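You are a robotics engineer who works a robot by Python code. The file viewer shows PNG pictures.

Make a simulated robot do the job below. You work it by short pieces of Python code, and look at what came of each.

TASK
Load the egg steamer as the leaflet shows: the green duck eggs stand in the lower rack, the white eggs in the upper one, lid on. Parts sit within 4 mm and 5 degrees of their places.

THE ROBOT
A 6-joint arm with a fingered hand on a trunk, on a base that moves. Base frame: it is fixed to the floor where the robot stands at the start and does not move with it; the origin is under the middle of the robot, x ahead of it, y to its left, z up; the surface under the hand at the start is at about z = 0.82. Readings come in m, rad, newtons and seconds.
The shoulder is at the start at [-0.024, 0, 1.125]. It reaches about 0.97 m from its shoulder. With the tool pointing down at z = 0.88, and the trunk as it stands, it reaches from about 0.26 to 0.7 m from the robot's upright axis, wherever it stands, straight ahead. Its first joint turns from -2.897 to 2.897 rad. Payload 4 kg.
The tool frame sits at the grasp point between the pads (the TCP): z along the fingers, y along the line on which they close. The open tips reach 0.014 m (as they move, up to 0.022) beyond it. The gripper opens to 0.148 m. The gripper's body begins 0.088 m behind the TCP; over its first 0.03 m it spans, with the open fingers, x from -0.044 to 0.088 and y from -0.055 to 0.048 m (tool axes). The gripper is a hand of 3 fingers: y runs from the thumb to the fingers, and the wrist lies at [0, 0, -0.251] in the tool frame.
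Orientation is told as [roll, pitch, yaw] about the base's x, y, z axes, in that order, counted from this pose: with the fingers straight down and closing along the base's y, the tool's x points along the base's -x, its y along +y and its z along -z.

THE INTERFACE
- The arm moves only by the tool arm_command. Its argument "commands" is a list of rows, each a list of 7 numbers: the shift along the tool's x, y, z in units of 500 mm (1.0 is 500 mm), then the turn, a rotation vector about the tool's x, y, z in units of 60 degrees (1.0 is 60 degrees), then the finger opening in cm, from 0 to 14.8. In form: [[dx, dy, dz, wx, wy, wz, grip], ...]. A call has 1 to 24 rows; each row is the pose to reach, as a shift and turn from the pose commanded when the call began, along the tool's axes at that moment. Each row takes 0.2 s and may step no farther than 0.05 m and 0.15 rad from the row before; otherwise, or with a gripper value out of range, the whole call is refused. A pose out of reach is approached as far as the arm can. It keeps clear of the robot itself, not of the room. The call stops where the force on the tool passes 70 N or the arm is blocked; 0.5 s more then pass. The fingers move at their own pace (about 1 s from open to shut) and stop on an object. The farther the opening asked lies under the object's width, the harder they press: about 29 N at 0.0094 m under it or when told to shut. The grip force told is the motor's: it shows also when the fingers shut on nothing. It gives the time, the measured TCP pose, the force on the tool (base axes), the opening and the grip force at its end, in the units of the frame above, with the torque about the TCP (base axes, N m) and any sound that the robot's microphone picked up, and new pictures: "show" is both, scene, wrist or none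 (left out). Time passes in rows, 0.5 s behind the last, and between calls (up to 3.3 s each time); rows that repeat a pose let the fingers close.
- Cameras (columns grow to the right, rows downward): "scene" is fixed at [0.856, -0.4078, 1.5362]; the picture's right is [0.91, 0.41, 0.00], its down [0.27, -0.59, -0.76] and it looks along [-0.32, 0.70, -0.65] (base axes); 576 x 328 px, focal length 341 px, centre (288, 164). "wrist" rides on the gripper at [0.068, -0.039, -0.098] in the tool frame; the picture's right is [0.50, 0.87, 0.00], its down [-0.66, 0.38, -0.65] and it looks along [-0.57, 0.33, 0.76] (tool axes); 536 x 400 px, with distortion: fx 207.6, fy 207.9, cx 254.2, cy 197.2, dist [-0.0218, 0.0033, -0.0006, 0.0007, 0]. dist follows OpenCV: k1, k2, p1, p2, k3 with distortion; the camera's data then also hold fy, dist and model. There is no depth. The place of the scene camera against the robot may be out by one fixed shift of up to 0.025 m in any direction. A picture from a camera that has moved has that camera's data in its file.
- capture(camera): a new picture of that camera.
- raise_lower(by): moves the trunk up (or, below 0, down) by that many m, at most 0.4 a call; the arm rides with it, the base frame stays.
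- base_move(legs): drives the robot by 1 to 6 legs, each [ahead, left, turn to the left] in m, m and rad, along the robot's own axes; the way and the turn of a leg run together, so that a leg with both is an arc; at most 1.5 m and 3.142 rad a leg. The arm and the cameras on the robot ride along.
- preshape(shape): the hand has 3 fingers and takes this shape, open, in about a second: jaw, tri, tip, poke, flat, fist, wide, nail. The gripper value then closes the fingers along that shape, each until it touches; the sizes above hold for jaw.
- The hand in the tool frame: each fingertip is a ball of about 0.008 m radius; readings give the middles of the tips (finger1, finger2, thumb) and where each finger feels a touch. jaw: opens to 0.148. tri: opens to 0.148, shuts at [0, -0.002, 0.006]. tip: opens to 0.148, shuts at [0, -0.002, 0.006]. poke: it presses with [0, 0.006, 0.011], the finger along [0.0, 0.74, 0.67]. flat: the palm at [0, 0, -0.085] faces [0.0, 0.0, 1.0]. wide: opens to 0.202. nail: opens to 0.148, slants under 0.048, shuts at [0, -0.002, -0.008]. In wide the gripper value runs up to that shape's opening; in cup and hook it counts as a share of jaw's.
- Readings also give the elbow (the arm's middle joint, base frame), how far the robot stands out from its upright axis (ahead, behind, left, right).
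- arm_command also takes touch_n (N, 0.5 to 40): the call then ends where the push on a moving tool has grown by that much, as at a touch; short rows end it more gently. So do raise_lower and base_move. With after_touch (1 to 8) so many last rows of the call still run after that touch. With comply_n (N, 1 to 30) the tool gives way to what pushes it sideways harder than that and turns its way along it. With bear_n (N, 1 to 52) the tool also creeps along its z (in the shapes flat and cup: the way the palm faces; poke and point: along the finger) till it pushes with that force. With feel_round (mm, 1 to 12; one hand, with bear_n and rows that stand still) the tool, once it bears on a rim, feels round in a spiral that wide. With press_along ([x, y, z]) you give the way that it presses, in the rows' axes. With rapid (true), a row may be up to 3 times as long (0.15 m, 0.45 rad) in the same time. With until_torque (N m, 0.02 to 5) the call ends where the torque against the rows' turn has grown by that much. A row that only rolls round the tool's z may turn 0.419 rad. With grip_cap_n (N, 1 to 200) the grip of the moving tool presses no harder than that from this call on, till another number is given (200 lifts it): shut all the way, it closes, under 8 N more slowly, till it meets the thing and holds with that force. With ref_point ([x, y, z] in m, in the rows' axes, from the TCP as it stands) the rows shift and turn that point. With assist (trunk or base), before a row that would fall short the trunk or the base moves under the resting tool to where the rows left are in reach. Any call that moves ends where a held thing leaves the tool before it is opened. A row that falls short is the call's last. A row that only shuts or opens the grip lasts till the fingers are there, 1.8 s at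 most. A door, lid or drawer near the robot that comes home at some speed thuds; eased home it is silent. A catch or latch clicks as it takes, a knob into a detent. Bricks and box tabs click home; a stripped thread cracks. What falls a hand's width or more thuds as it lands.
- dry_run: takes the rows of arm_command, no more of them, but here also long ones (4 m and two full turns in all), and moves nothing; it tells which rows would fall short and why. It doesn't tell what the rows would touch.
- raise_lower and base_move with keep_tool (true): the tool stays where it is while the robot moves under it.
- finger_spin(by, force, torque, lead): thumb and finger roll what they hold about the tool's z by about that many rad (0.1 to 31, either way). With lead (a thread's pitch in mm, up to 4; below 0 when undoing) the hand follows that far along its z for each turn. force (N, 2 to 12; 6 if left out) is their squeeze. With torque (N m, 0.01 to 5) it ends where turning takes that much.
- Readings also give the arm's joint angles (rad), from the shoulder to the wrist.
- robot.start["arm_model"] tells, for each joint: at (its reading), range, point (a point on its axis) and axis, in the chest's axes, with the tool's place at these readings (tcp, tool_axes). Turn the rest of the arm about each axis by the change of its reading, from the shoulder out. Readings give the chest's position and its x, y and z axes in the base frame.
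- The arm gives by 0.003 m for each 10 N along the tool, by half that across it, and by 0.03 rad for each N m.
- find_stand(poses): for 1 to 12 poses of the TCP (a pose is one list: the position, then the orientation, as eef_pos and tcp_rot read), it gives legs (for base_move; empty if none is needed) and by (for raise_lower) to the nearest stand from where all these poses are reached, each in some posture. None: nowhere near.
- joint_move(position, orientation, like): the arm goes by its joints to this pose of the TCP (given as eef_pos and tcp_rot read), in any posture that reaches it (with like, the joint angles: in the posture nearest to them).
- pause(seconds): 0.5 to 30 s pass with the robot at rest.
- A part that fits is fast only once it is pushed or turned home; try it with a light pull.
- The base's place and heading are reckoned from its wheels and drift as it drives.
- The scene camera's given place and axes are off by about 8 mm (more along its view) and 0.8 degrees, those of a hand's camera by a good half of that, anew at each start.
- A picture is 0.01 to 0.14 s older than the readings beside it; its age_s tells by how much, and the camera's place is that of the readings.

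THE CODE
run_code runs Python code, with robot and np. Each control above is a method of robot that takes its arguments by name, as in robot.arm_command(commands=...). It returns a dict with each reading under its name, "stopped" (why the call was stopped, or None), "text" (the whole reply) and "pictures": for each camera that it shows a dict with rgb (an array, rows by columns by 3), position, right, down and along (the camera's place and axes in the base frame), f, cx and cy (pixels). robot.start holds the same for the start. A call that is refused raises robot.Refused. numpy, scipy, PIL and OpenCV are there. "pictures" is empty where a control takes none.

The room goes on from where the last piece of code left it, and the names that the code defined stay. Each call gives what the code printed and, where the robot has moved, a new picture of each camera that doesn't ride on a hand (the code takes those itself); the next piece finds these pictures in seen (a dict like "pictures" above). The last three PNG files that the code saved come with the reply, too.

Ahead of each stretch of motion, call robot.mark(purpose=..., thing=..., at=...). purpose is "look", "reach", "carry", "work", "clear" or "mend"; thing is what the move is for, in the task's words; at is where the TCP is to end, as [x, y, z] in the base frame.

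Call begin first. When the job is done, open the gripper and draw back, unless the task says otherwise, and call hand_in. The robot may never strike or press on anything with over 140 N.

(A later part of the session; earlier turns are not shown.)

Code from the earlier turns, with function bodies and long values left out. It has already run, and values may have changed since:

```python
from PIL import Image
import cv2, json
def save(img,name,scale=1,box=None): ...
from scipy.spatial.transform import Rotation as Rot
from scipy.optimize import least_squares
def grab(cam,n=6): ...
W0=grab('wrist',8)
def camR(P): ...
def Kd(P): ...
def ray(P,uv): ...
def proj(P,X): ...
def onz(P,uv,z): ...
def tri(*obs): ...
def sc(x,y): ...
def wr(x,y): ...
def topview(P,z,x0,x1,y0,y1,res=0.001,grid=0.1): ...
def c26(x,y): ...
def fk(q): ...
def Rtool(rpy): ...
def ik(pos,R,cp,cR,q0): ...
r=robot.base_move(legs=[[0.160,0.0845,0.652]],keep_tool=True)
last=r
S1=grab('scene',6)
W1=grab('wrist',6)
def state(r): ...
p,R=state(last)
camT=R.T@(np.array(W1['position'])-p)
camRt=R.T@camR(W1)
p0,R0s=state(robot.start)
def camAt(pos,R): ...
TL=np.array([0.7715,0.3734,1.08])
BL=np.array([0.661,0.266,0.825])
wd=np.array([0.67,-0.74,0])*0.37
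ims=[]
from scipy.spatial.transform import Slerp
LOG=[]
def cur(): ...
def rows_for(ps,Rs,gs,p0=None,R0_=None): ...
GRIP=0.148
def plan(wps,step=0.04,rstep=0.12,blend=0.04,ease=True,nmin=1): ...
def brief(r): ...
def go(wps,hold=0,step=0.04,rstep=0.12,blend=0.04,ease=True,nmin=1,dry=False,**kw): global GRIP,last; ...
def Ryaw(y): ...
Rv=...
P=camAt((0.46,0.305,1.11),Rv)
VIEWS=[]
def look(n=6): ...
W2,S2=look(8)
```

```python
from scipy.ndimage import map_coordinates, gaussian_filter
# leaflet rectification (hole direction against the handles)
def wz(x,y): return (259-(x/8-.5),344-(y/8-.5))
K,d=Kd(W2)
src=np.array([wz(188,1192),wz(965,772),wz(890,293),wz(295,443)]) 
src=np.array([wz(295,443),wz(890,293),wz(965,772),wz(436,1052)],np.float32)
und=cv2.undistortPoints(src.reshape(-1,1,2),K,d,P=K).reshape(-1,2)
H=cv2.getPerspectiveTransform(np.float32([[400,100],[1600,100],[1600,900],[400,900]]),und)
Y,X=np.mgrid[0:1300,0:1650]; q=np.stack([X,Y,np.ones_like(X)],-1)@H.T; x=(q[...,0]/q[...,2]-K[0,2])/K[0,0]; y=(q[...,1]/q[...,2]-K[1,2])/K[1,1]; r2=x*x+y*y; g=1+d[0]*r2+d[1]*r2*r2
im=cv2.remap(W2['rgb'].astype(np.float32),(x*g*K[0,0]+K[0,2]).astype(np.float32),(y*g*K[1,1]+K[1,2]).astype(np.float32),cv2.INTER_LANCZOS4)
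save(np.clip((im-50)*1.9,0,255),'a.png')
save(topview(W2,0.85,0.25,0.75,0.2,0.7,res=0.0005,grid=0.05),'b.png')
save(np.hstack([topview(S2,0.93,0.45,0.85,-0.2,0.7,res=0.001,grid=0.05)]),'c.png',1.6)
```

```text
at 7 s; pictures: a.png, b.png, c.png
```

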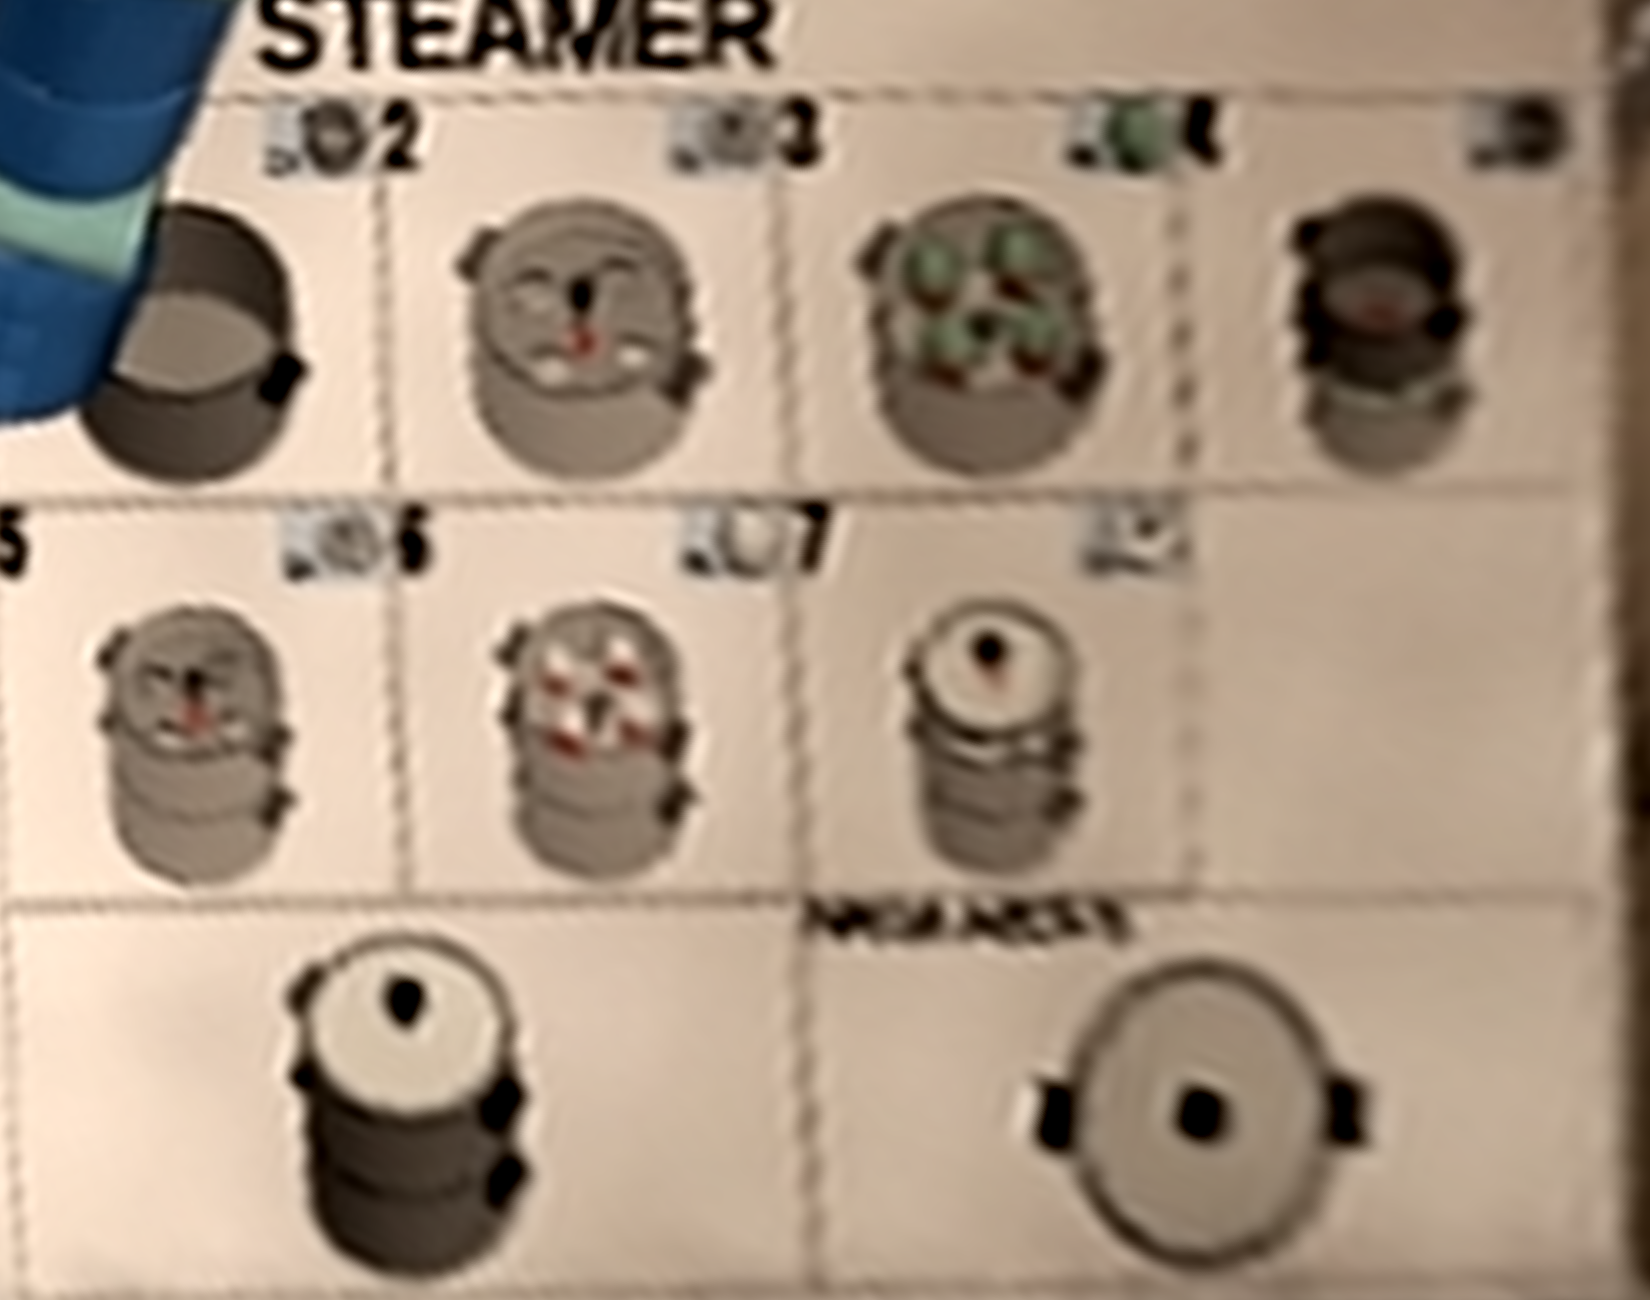

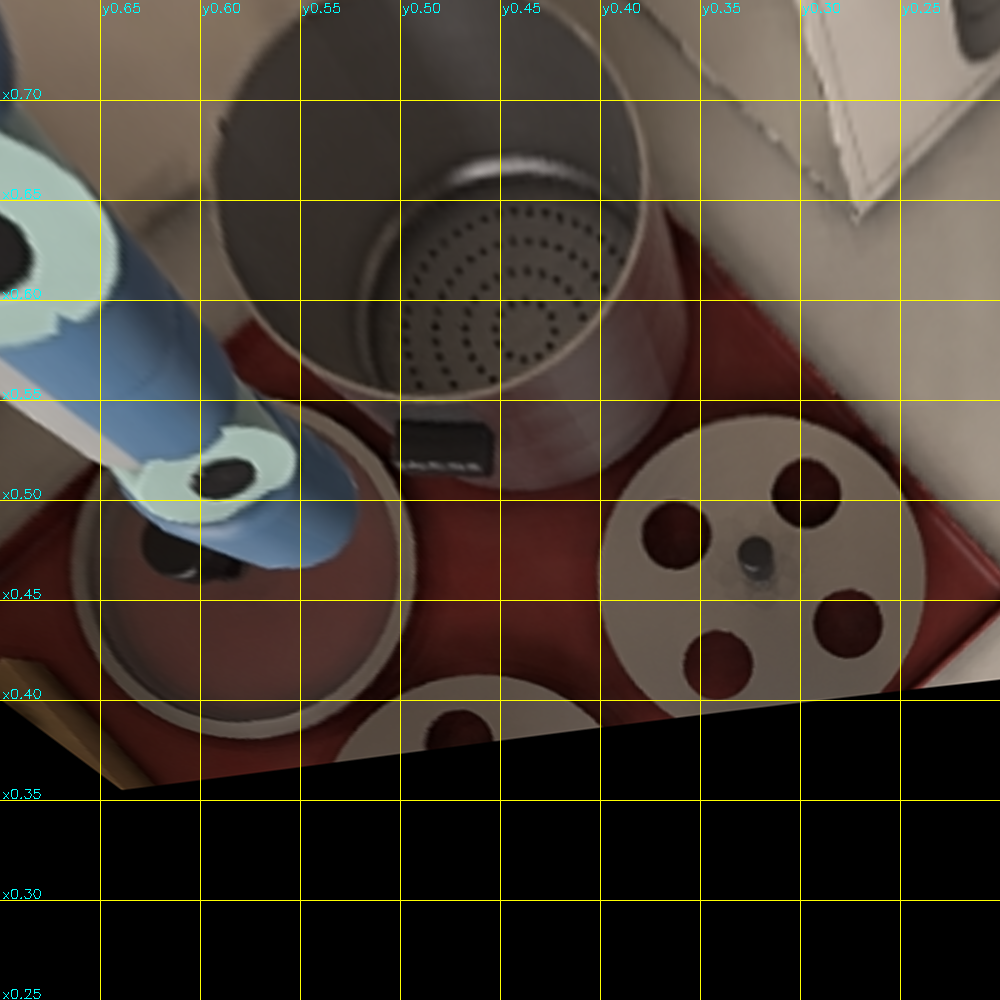

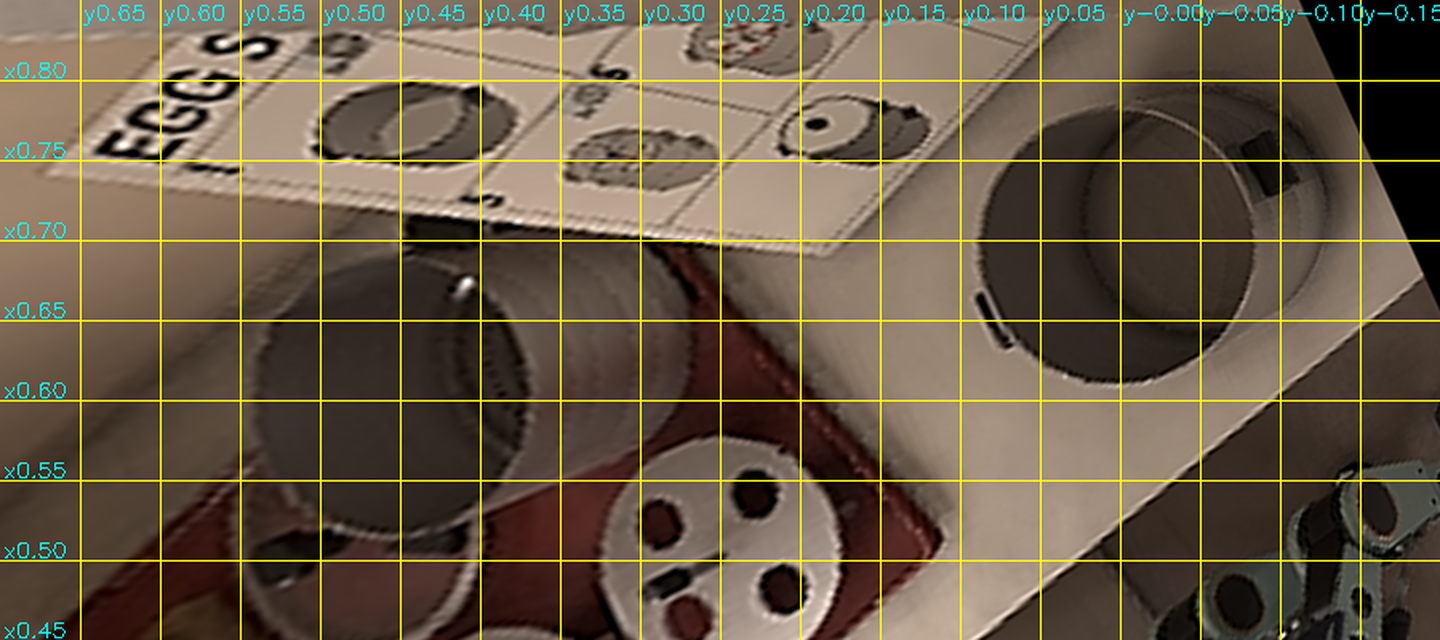

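```python
def pj(P,X):
    K,d=Kd(P); C=(np.asarray(X,float)-np.array(P['position']))@camR(P)
    x=C[...,0]/C[...,2]; y=C[...,1]/C[...,2]; r2=x*x+y*y; g=1+d[0]*r2+d[1]*r2*r2
    return np.stack([K[0,0]*(x*g+2*d[2]*x*y+d[3]*(r2+2*x*x))+K[0,2],K[1,1]*(y*g+d[2]*(r2+2*y*y)+2*d[3]*x*y)+K[1,2]],-1)
def corr(P,c):
    """c: 3 shift + 3 rot in camera axes"""
    Q=dict(P); M=camR(P); U,_,Vt=np.linalg.svd(M); M=U@Vt
    Q['position']=np.array(P['position'])+M@c[:3]; M2=M@Rot.from_rotvec(c[3:6]).as_matrix(); Q['right'],Q['down'],Q['along']=M2.T; return Q
def circ(c,th,N=None):
    pts=np.stack([c[3]*np.cos(th),c[3]*np.sin(th),0*th],-1)
    if len(c)>4: pts=pts@Rot.from_rotvec([c[4],c[5],0]).as_matrix().T
    return pts+np.array(c[:3])
def lum(P): 
    a=np.asarray(P['rgb'],float); return a[...,1]*0.6+a[...,2]*0.3+a[...,0]*0.1
def edges(P,c,mode,rng=3,n=72,th=None,mask=None,thr=3):
    """mode +1: brighter outside, -1: darker outside, 0: either, 2: bright ridge"""
    if th is None: th=np.linspace(0,2*np.pi,n,endpoint=False)
    uv=pj(P,circ(c,th)); t=pj(P,circ(c,th+1e-3))-uv; t/=np.linalg.norm(t,axis=1,keepdims=True)
    nn=np.c_[t[:,1],-t[:,0]]; c2=list(c); c2[3]*=1.01; sg=np.sign(((pj(P,circ(c2,th))-uv)*nn).sum(1)); nn*=sg[:,None]
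    I=gaussian_filter(lum(P),0.5); s=np.arange(-rng-1,rng+1.01,0.1); out=[]
    for i in range(len(th)):
        u,v=uv[i]
        if not(rng+2<u<I.shape[1]-rng-3 and rng+2<v<I.shape[0]-rng-3): continue
        if mask is not None and mask[int(v),int(u)]: continue
        pr=np.mean([map_coordinates(I,[v+s*nn[i,1]+k*t[i,1],u+s*nn[i,0]+k*t[i,0]],order=3,prefilter=False) for k in(-.7,0,.7)],0)
        if mode==2: g=pr[10:-10]-0.5*(pr[:-20]+pr[20:]); g=g*2
        else:
            g=(pr[15:-5]-pr[5:-15]); g=np.abs(g) if mode==0 else g*mode
        j=np.argmax(g)
        if g[j]<thr or j==0 or j==len(g)-1: continue
        out.append([*(uv[i]+s[10+j]*nn[i]),th[i]])
    return np.array(out).reshape(-1,3)
def cres(P,c,E):
    th=E[:,2].copy()
    for _ in range(2):
        uv=pj(P,circ(c,th)); t=(pj(P,circ(c,th+1e-3))-uv)/1e-3
        th=th+np.clip(((E[:,:2]-uv)*t).sum(1)/(t*t).sum(1),-.3,.3)
    uv=pj(P,circ(c,th)); t/=np.linalg.norm(t,axis=1,keepdims=True)
    return (E[:,0]-uv[:,0])*t[:,1]-(E[:,1]-uv[:,1])*t[:,0]
hm=np.zeros((400,536),np.uint8)
for poly in [[(150,250),(200,200),(290,200),(330,260),(290,370),(280,500),(320,600),(365,790),(385,890),(590,820),(595,600),(670,600),(680,820),(870,880),(900,780),(950,520),(985,440),(965,330),(935,260),(990,200),(1070,205),(1115,270),(1150,380),(1195,410),(1170,1000),(70,1000),(70,400),(120,370)]]:
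    cv2.fillPoly(hm,[(np.array(poly)/2.5).astype(np.int32)],1)
HM=cv2.dilate(hm,np.ones((7,7),np.uint8))
def draw(P,circs,name,scale=3,box=None,pts=None):
    a=np.clip(np.asarray(P['rgb'],float),0,255).astype(np.uint8)
    if box is None: box=(0,0,a.shape[1],a.shape[0])
    im=np.array(Image.fromarray(a).crop(box).resize((int((box[2]-box[0])*scale),int((box[3]-box[1])*scale)),Image.LANCZOS))
    f=lambda uv:((uv-np.array(box[:2])+.5)*scale-.5)
    for c in circs:
        for q in f(pj(P,circ(c,np.linspace(0,2*np.pi,int(30+c[3]*900))))):
            if np.all(np.abs(q)<5000): cv2.circle(im,(int(round(q[0])),int(round(q[1]))),1,(0,255,0),-1)
    if pts is not None:
        for q in f(np.array(pts)[:,:2]): cv2.circle(im,(int(round(q[0])),int(round(q[1]))),1,(255,0,255),-1)
    if name: Image.fromarray(im).save(name)
    return im
def rackc(x,y,z,a,Rr=0.082,rh=0.017,pr=0.048): return [[x,y,z,Rr]]+[[x+pr*np.cos(a+k*np.pi/2),y+pr*np.sin(a+k*np.pi/2),z,rh] for k in range(4)]
# initial scene shift from rack A
cW=np.zeros(6); cS=np.zeros(6); cS[:3]=camR(S1).T@np.array([0.005,-0.022,0])
obj=dict(A=[0.460,0.317,0.85,np.radians(-27)],B=[0.330,0.456,0.85,np.radians(12)],bas=[0.59,0.44,0.93,0.088],pot=[0.70,-0.02,0.93,0.088],lid=[0.465,0.578,0.85,0.086])
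def allc(o): return rackc(*o['A'])+rackc(*o['B'])+[o['bas'],o['pot'],o['lid']]
draw(corr(W1,cW),allc(obj),'a.png',2.5);draw(corr(W2,cW),allc(obj),'b.png',2.5);draw(corr(S2,cS),allc(obj),'c.png',5,(200,70,400,320))
```

```text
at 7 s; pictures: a.png, b.png, c.png
```

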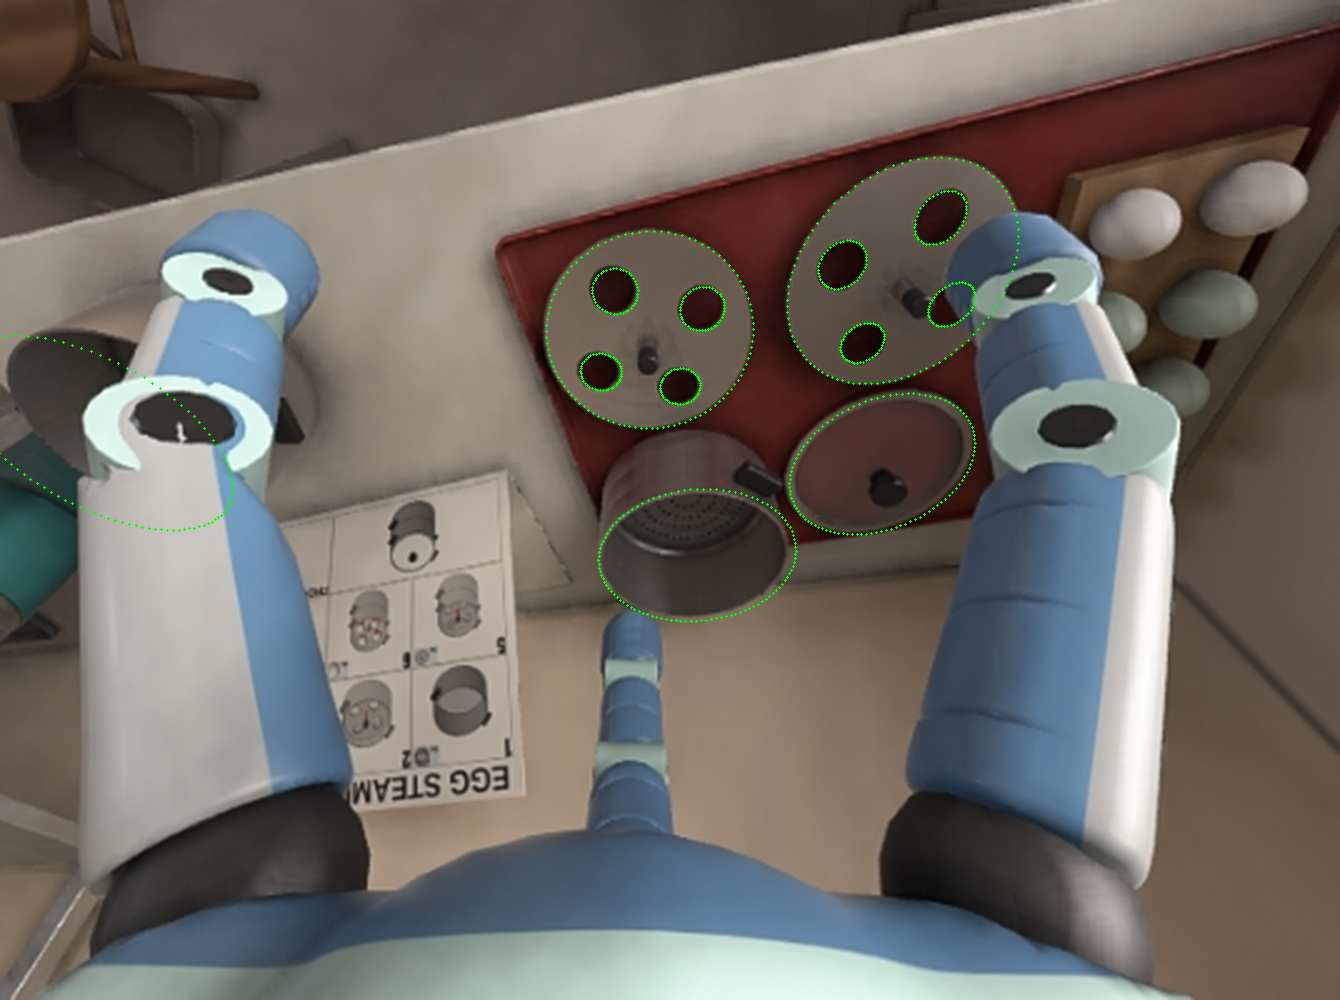

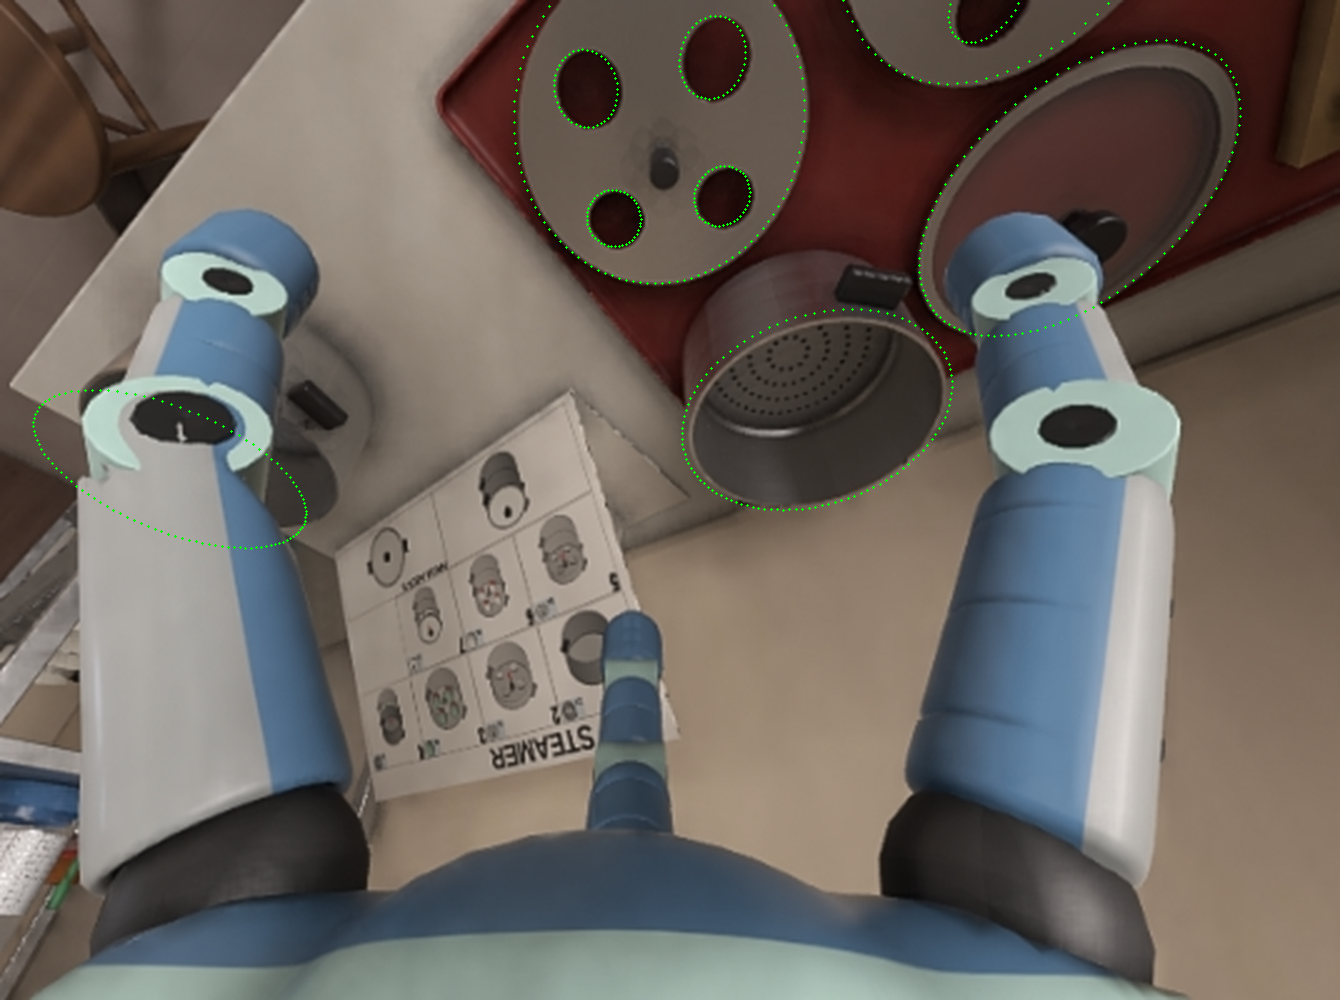

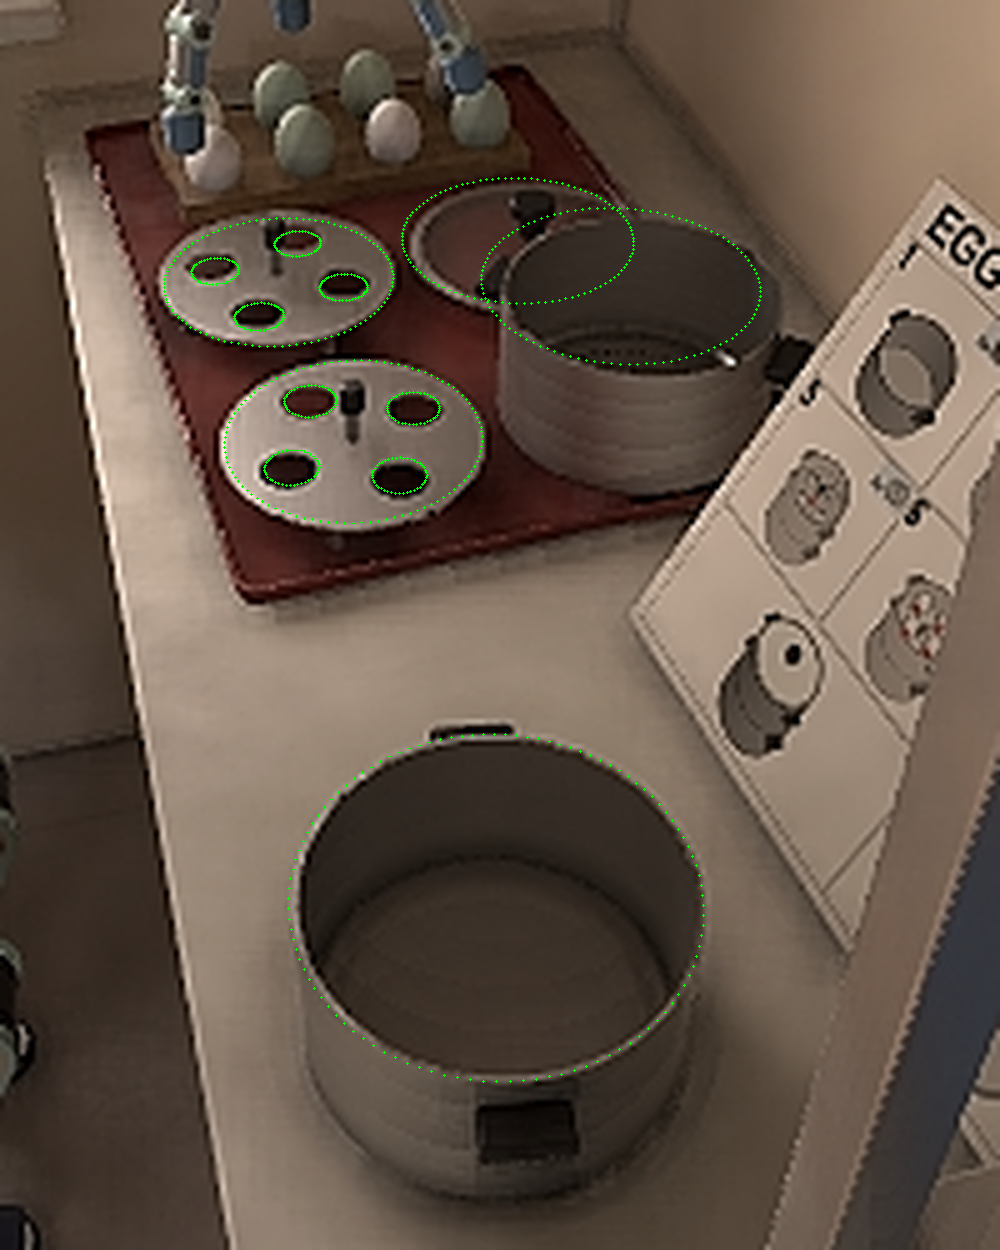

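```python
def tips(r):
    p,R=state(r); return np.array(r['fingertips'])@R.T+p
obj['bas']=[0.603,0.44,0.92,0.087]; obj['pot']=[0.693,-0.003,0.91,0.088]; obj['lid']=[0.466,0.578,0.842,0.087]
ims=[]
for (Wn,Sn,rr) in VIEWS:
    ims.append(draw(corr(Sn,cS),[[*t,0.0005] for t in tips(rr)],None,8,(195,40,315,115)))
save(np.vstack(ims),'a.png')
draw(corr(W2,cW),allc(obj),'b.png',2.5,pts=pj(corr(W2,cW),tips(last)));draw(corr(S2,cS),allc(obj),'c.png',5,(200,70,400,320))
```

```text
at 7 s; pictures: a.png, b.png, c.png
```

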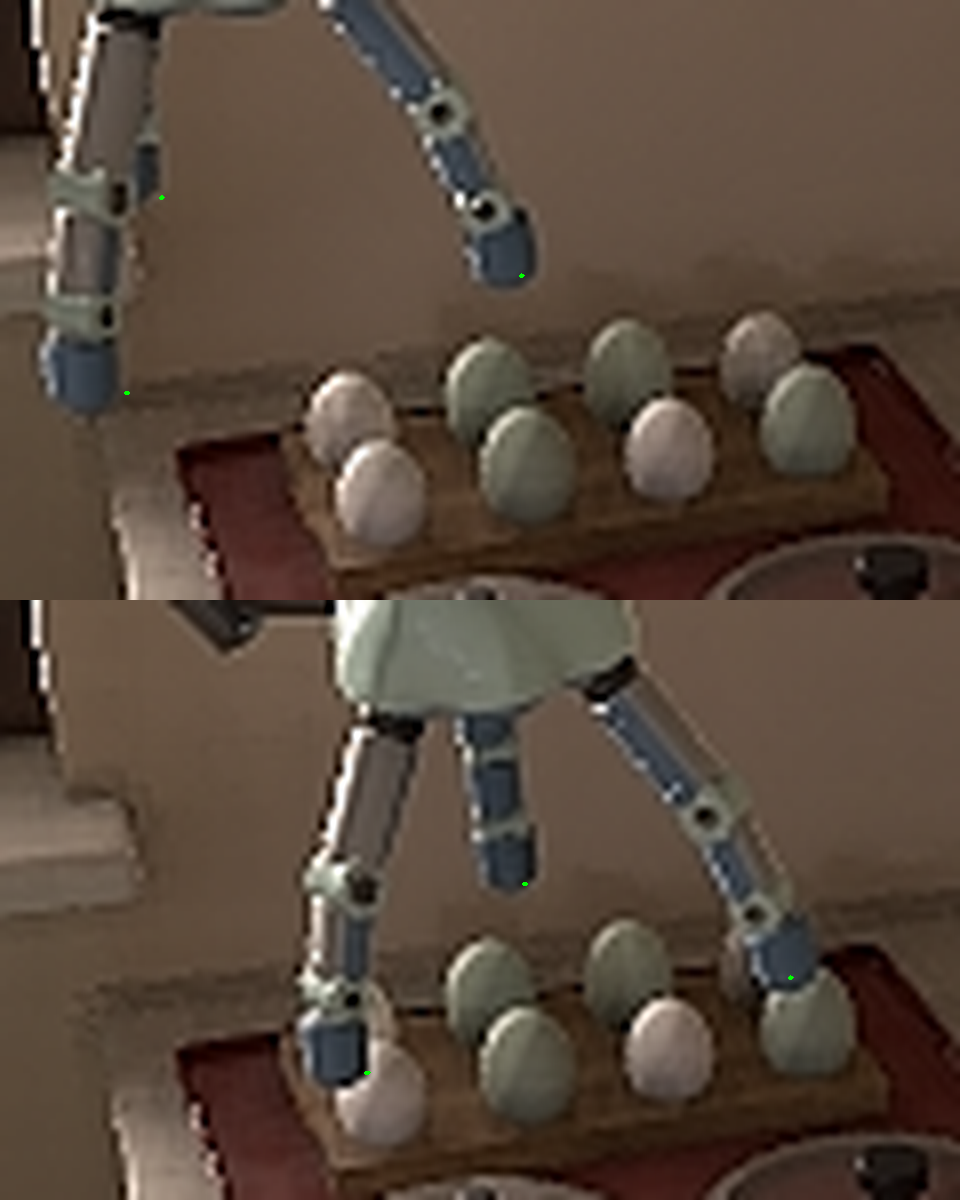

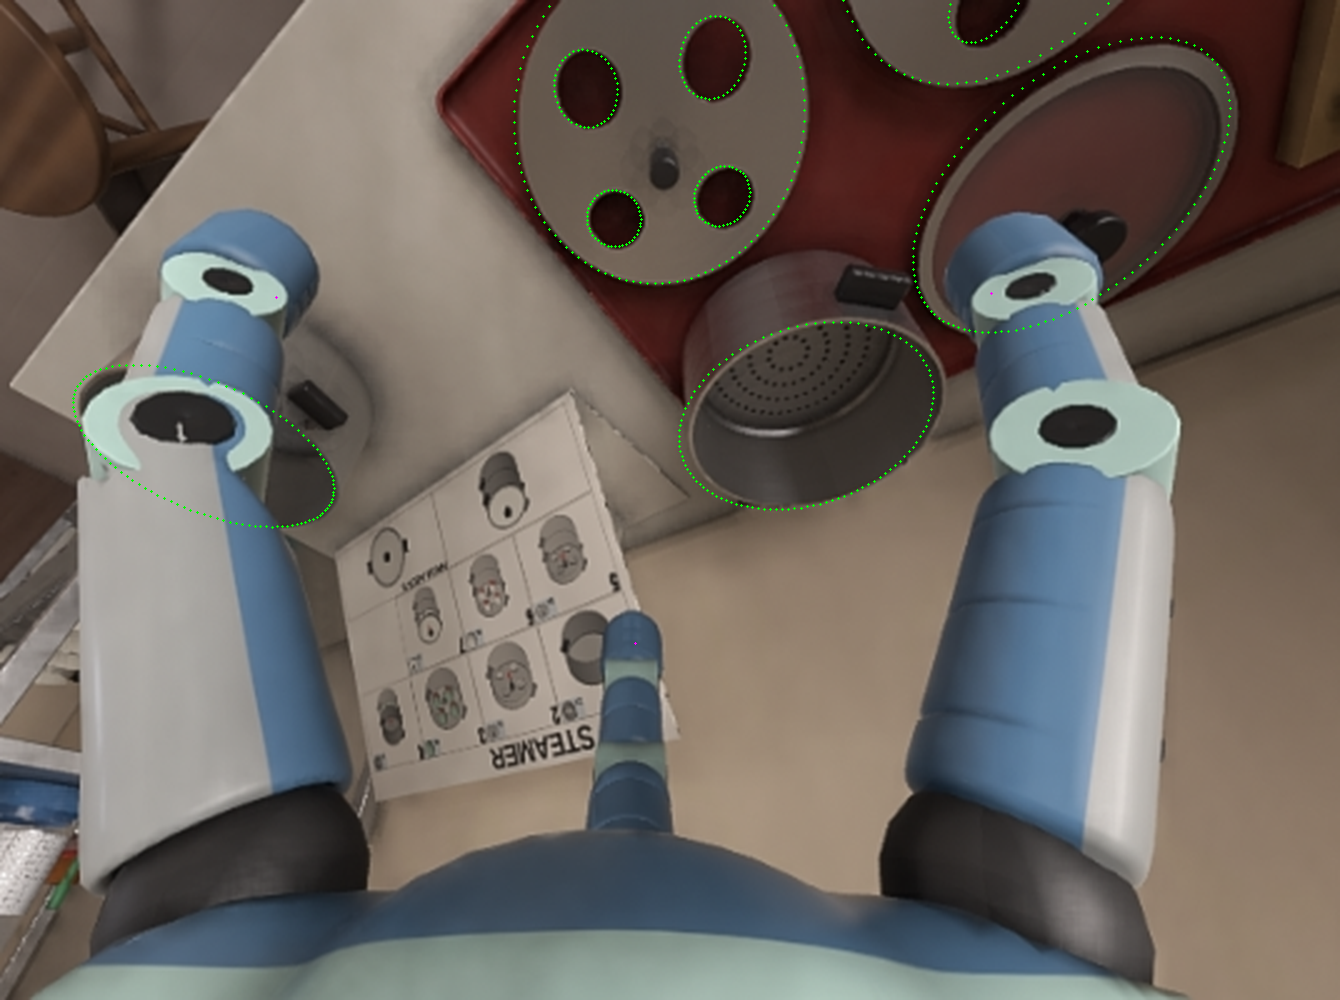

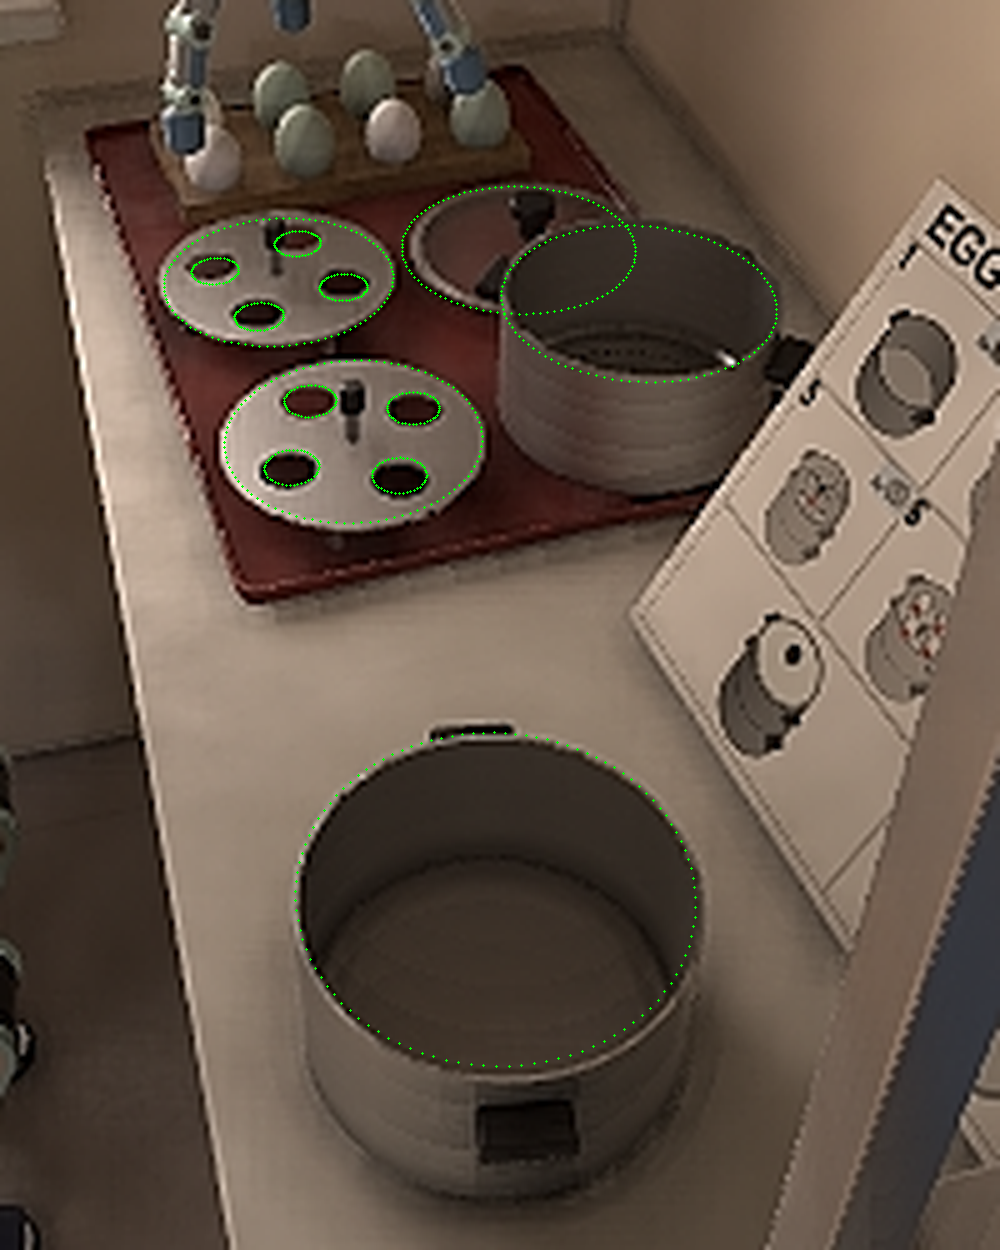

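```python
class BA:
    def __init__(s): s.v={}; s.pri={}; s.obs=[]
    def add(s,k,v,sig=None,mean=None):
        s.v[k]=np.array(v,float).ravel()
        if sig is not None: s.pri[k]=(np.array(s.v[k] if mean is None else mean,float).copy(),np.array(sig,float))
    def res(s,v):
        out=[(v[k]-m)/sg for k,(m,sg) in s.pri.items()]; cache={}
        for o in s.obs:
            if o['cam'] is not None and o['cam'] not in cache: cache[o['cam']]=CAM(o['cam'],v)
            r=o['f'](cache.get(o['cam']),v)/o['sig']
            if o.get('rob',True): r=np.sign(r)*np.sqrt(2*np.log1p(r*r/2*o.get('k',1))/o.get('k',1))
            out.append(np.ravel(r)*o.get('w',1))
        return np.concatenate(out)
    def solve(s,free=None):
        ks=[k for k in s.v if free is None or k in free]; ix=np.cumsum([0]+[len(s.v[k]) for k in ks])
        def un(x):
            v=dict(s.v); v.update({k:x[ix[i]:ix[i+1]] for i,k in enumerate(ks)}); return v
        r=least_squares(lambda x:s.res(un(x)),np.concatenate([s.v[k] for k in ks]),x_scale=0.01,max_nfev=25,diff_step=None)
        s.v=un(r.x); cov=np.linalg.pinv(r.jac.T@r.jac); sd=np.sqrt(np.diag(cov)); s.sd={k:sd[ix[i]:ix[i+1]] for i,k in enumerate(ks)}; return r.cost
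    def rep(s,ks=None):
        for k in (ks or s.sd): print(k,s.v[k],'+-',s.sd.get(k))
PIC={'S':S1,'W1':W1,'W2':W2}
def CAM(n,v=None):
    v=v or B.v
    if n[0]=='S': return corr(PIC[n],v['cS'])
    return corr(PIC[n],v['cW']+v.get('d'+n,0))
B=BA()
B.add('cW',np.zeros(6),[.004]*3+[.007]*3); B.add('cS',cS,[.02]*3+[.014]*3,np.zeros(6))
def addview(n,P):
    PIC[n]=P
    if n[0]=='W': B.add('d'+n,np.zeros(6),[.0008]*3+[.002]*3)
addview('W1',W1);addview('W2',W2)
B.add('A',obj['A']);B.add('B',obj['B']);B.add('rk',[0.082,0.017,0.048]);B.add('bas',[0.6,0.443,0.922,0.085]);B.add('pot',[0.695,-0.008,0.915,0.089]);B.add('lid',[0.468,0.58,0.843,0.086])
def ptobs(cam,g,uv,sig,tag=''):
    B.obs.append(dict(cam=cam,f=lambda P,v,g=g,uv=np.array(uv):pj(P,g(v))-uv,sig=sig,tag='pt'+tag))
t8=lambda x,y:(195+x/8-.5,40+y/8-.5)
for rr,i,uv in [(VIEWS[0][2],2,t8(80,380)),(VIEWS[0][2],1,t8(503,260)),(VIEWS[1][2],2,t8(335,455)),(VIEWS[1][2],0,t8(510,264)),(VIEWS[1][2],1,t8(783,361))]:
    ptobs('S',lambda v,X=tips(rr)[i]:X,uv,0.8,'tip')
s5=lambda x,y:(200+x/5-.5,70+y/5-.5)
for k,o in {'lBL':{'S':s5(630,613),'W1':wr(506,472),'W2':wr(571,389)},'lTL':{'S':s5(939,179),'W1':wr(526,796),'W2':wr(680,738)}}.items():
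    B.add(k,tri(*[(CAM(c),u) for c,u in o.items()])[0])
    for c,u in o.items(): ptobs(c,lambda v,k=k:v[k],u,0.7,k)
def manual(cam,g,uvs,sig=1.0,tag='man'):
    P=CAM(cam); c=g(B.v); X=onz(P,np.array(uvs),c[2]); E=np.c_[np.array(uvs),np.arctan2(X[:,1]-c[1],X[:,0]-c[0])]
    B.obs.append(dict(cam=cam,f=lambda P,v,g=g,E=E:cres(P,g(v),E),sig=sig,tag=tag,E=E))
def auto(cam,g,mode,tag,sig=0.4,w=0.5,**kw):
    E=edges(CAM(cam),g(B.v),mode,**kw)
    if len(E)>2: B.obs.append(dict(cam=cam,f=lambda P,v,g=g,E=E:cres(P,g(v),E),sig=sig,tag=tag,E=E,w=w))
def rackobs(cam,k,mask=None,rng=2.5,tag='auto'):
    for i in range(5):
        auto(cam,lambda v,i=i,k=k:rackc(*v[k][:4],*v['rk'])[i],-1 if i==0 else 1,tag+k,n=60 if i==0 else 16,mask=mask,rng=rng,thr=5)
for c in ['S','W1','W2']:
    for k in 'AB': rackobs(c,k,HM if c[0]=='W' else None)
manual('S',lambda v:v['pot'],[s5(*p) for p in [(297,905),(703,905),(500,735),(500,1078),(350,790),(650,790),(350,1022),(650,1025)]])
manual('W2',lambda v:v['pot'],[wr(*p) for p in [(337,490),(290,526),(318,457),(100,373),(81,395)]])
manual('W1',lambda v:v['pot'],[wr(*p) for p in [(8,365),(60,332),(120,338),(40,440)]])
manual('S',lambda v:v['bas'],[s5(*p) for p in [(502,292),(780,305),(630,219),(650,374),(540,348)]])
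manual('W2',lambda v:v['bas'],[wr(*p) for p in [(692,435),(943,390),(840,319),(785,505),(745,352),(905,460)]])
manual('W1',lambda v:v['bas'],[wr(*p) for p in [(601,553),(788,548),(700,493),(690,614)]])
print(B.solve()); B.rep()
def show(v=None): 
    v=v or B.v; return rackc(*v['A'],*v['rk'])+rackc(*v['B'],*v['rk'])+[v['bas'],v['pot'],v['lid']]
draw(CAM('W1'),show(),'a.png',2.5);draw(CAM('W2'),show(),'b.png',2.5);draw(CAM('S'),show(),'c.png',5,(200,70,400,320))
for o in B.obs:
    if o['tag'].startswith('pt'): print(o['tag'],o['cam'],o['f'](CAM(o['cam']),B.v))
```

```text
code12:20: RuntimeWarning: invalid value encountered in sqrt
  s.v=un(r.x); cov=np.linalg.pinv(r.jac.T@r.jac); sd=np.sqrt(np.diag(cov)); s.sd={k:sd[ix[i]:ix[i+1]] for i,k in enumerate(ks)}; return r.cost
21.248962474096974
cW [-0.0005  0.0037  0.0025 -0.0031  0.0006 -0.0044] +- [0.0031 0.0024 0.0021 0.0039 0.0047 0.0047]
cS [-0.0008  0.0086  0.0043 -0.006   0.0025 -0.0064] +- [0.0054 0.0043 0.0094 0.0044 0.0056 0.0048]
dW1 [ 0.0002  0.      0.0004 -0.0004  0.0002  0.0007] +- [0.0007 0.0007 0.0007 0.0018 0.0017 0.0017]
dW2 [-0.0003  0.0001 -0.0003  0.0001 -0.0002 -0.001 ] +- [0.0007 0.0007 0.0007 0.0018 0.0017 0.0017]
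A [ 0.4669  0.3183  0.8473 -0.4724] +- [0.0021 0.0032 0.0048 0.0064]
B [0.335  0.4602 0.8473 0.223 ] +- [0.0033 0.0047 0.0049 0.0078]
rk [0.0831 0.0173 0.0489] +- [0.0011 0.0002 0.0006]
bas [0.605  0.4475 0.9185 0.0859] +- [0.0028 0.0048 0.0046 0.0014]
pot [0.6997 0.0003 0.9153 0.087 ] +- [0.0033 0.0033 0.0044 0.0012]
lid [ -627.1024 -1209.3422 -2061.7081 -1025.8127] +- [ 0.  0. nan  0.]
lBL [0.6695 0.2692 0.8244] +- [0.0031 0.0034 0.0056]
lTL [0.7754 0.3752 1.0827] +- [0.0039 0.0043 0.0028]
Traceback (most recent call last):
  File "code12", line 64, in <module>
    draw(CAM('W1'),show(),'a.png',2.5);draw(CAM('W2'),show(),'b.png',2.5);draw(CAM('S'),show(),'c.png',5,(200,70,400,320))
    ~~~~^^^^^^^^^^^^^^^^^^^^^^^^^^^^^^
  File "code10", line 51, in draw
    for q in f(pj(P,circ(c,np.linspace(0,2*np.pi,int(30+c[3]*900))))):
                           ~~~~~~~~~~~^^^^^^^^^^^^^^^^^^^^^^^^^^^^
ValueError: Number of samples, -923201, must be non-negative.
at 7 s; pictures: none, as the robot has not moved
```

```python
B.add('lid',[0.472,0.583,0.842,0.087],[.02]*4)
manual('S',lambda v:v['lid'],[s5(*p) for p in [(409,247),(520,184),(440,290),(600,203),(450,200)]])
manual('W2',lambda v:v['lid'],[wr(*p) for p in [(919,272),(1238,112),(1150,45),(1000,118),(1180,240)]])
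manual('W1',lambda v:v['lid'],[wr(*p) for p in [(786,478),(972,445),(905,391),(850,533)]])
print(B.solve()); B.rep()
draw(CAM('W2'),show(),'b.png',2.5)
def onaxis(P,uv,xy):
    v=ray(P,uv);p=np.array(P['position']); t=((np.array(xy[:2])-p[:2])@v[:2])/(v[:2]@v[:2]); X=p+t*v; return X[2],np.linalg.norm(X[:2]-xy[:2])
A=B.v['A']
a=draw(CAM('S'),[[A[0],A[1],z,0.007] for z in (0.847,0.877,0.897)],None,25,(258,140,282,164))
b=draw(CAM('S'),[],None,25,(258,140,282,164))
c=draw(CAM('W2'),[[A[0],A[1],z,0.007] for z in (0.847,0.877,0.897)],None,25,(254,54,278,78))
d=draw(CAM('W1'),[[A[0],A[1],z,0.007] for z in (0.847,0.877,0.897)],None,25,(247,128,271,152))
save(np.vstack([np.hstack([a,b]),np.hstack([c,d])]),'a.png')
save(np.hstack([topview(CAM('S'),0.895,0.57,0.83,-0.13,0.13,res=0.0004,grid=0.05),topview(CAM('W2'),0.895,0.57,0.83,-0.13,0.13,res=0.0004,grid=0.05)]),'c.png')
```

```text
22.574088183765525
cW [-0.0009  0.0043  0.0028 -0.003  -0.0001 -0.0048] +- [0.003  0.0023 0.002  0.0038 0.0046 0.0047]
cS [-0.0011  0.0088  0.0069 -0.005   0.0028 -0.0072] +- [0.0053 0.0042 0.0088 0.0043 0.0055 0.0048]
dW1 [ 0.0002  0.      0.0004 -0.0003  0.0003  0.0007] +- [0.0007 0.0007 0.0007 0.0018 0.0017 0.0017]
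dW2 [-0.0002  0.0001 -0.0003  0.0001 -0.0003 -0.0011] +- [0.0007 0.0007 0.0007 0.0018 0.0017 0.0017]
A [ 0.4673  0.3177  0.8488 -0.4725] +- [0.002  0.003  0.0044 0.0063]
B [0.3359 0.4589 0.8489 0.2229] +- [0.0031 0.0043 0.0045 0.0077]
rk [0.0827 0.0173 0.0487] +- [0.001  0.0002 0.0006]
bas [0.6048 0.4463 0.9198 0.0855] +- [0.0027 0.0045 0.0043 0.0013]
pot [0.6993 0.0006 0.9167 0.0867] +- [0.0032 0.0033 0.0041 0.0012]
lid [0.4764 0.5904 0.8337 0.0901] +- [0.0032 0.0067 0.0063 0.0018]
lBL [0.6691 0.2687 0.8261] +- [0.003  0.0033 0.0052]
lTL [0.7745 0.3745 1.0833] +- [0.0037 0.0041 0.0026]
at 7 s; pictures: b.png, a.png, c.png
```

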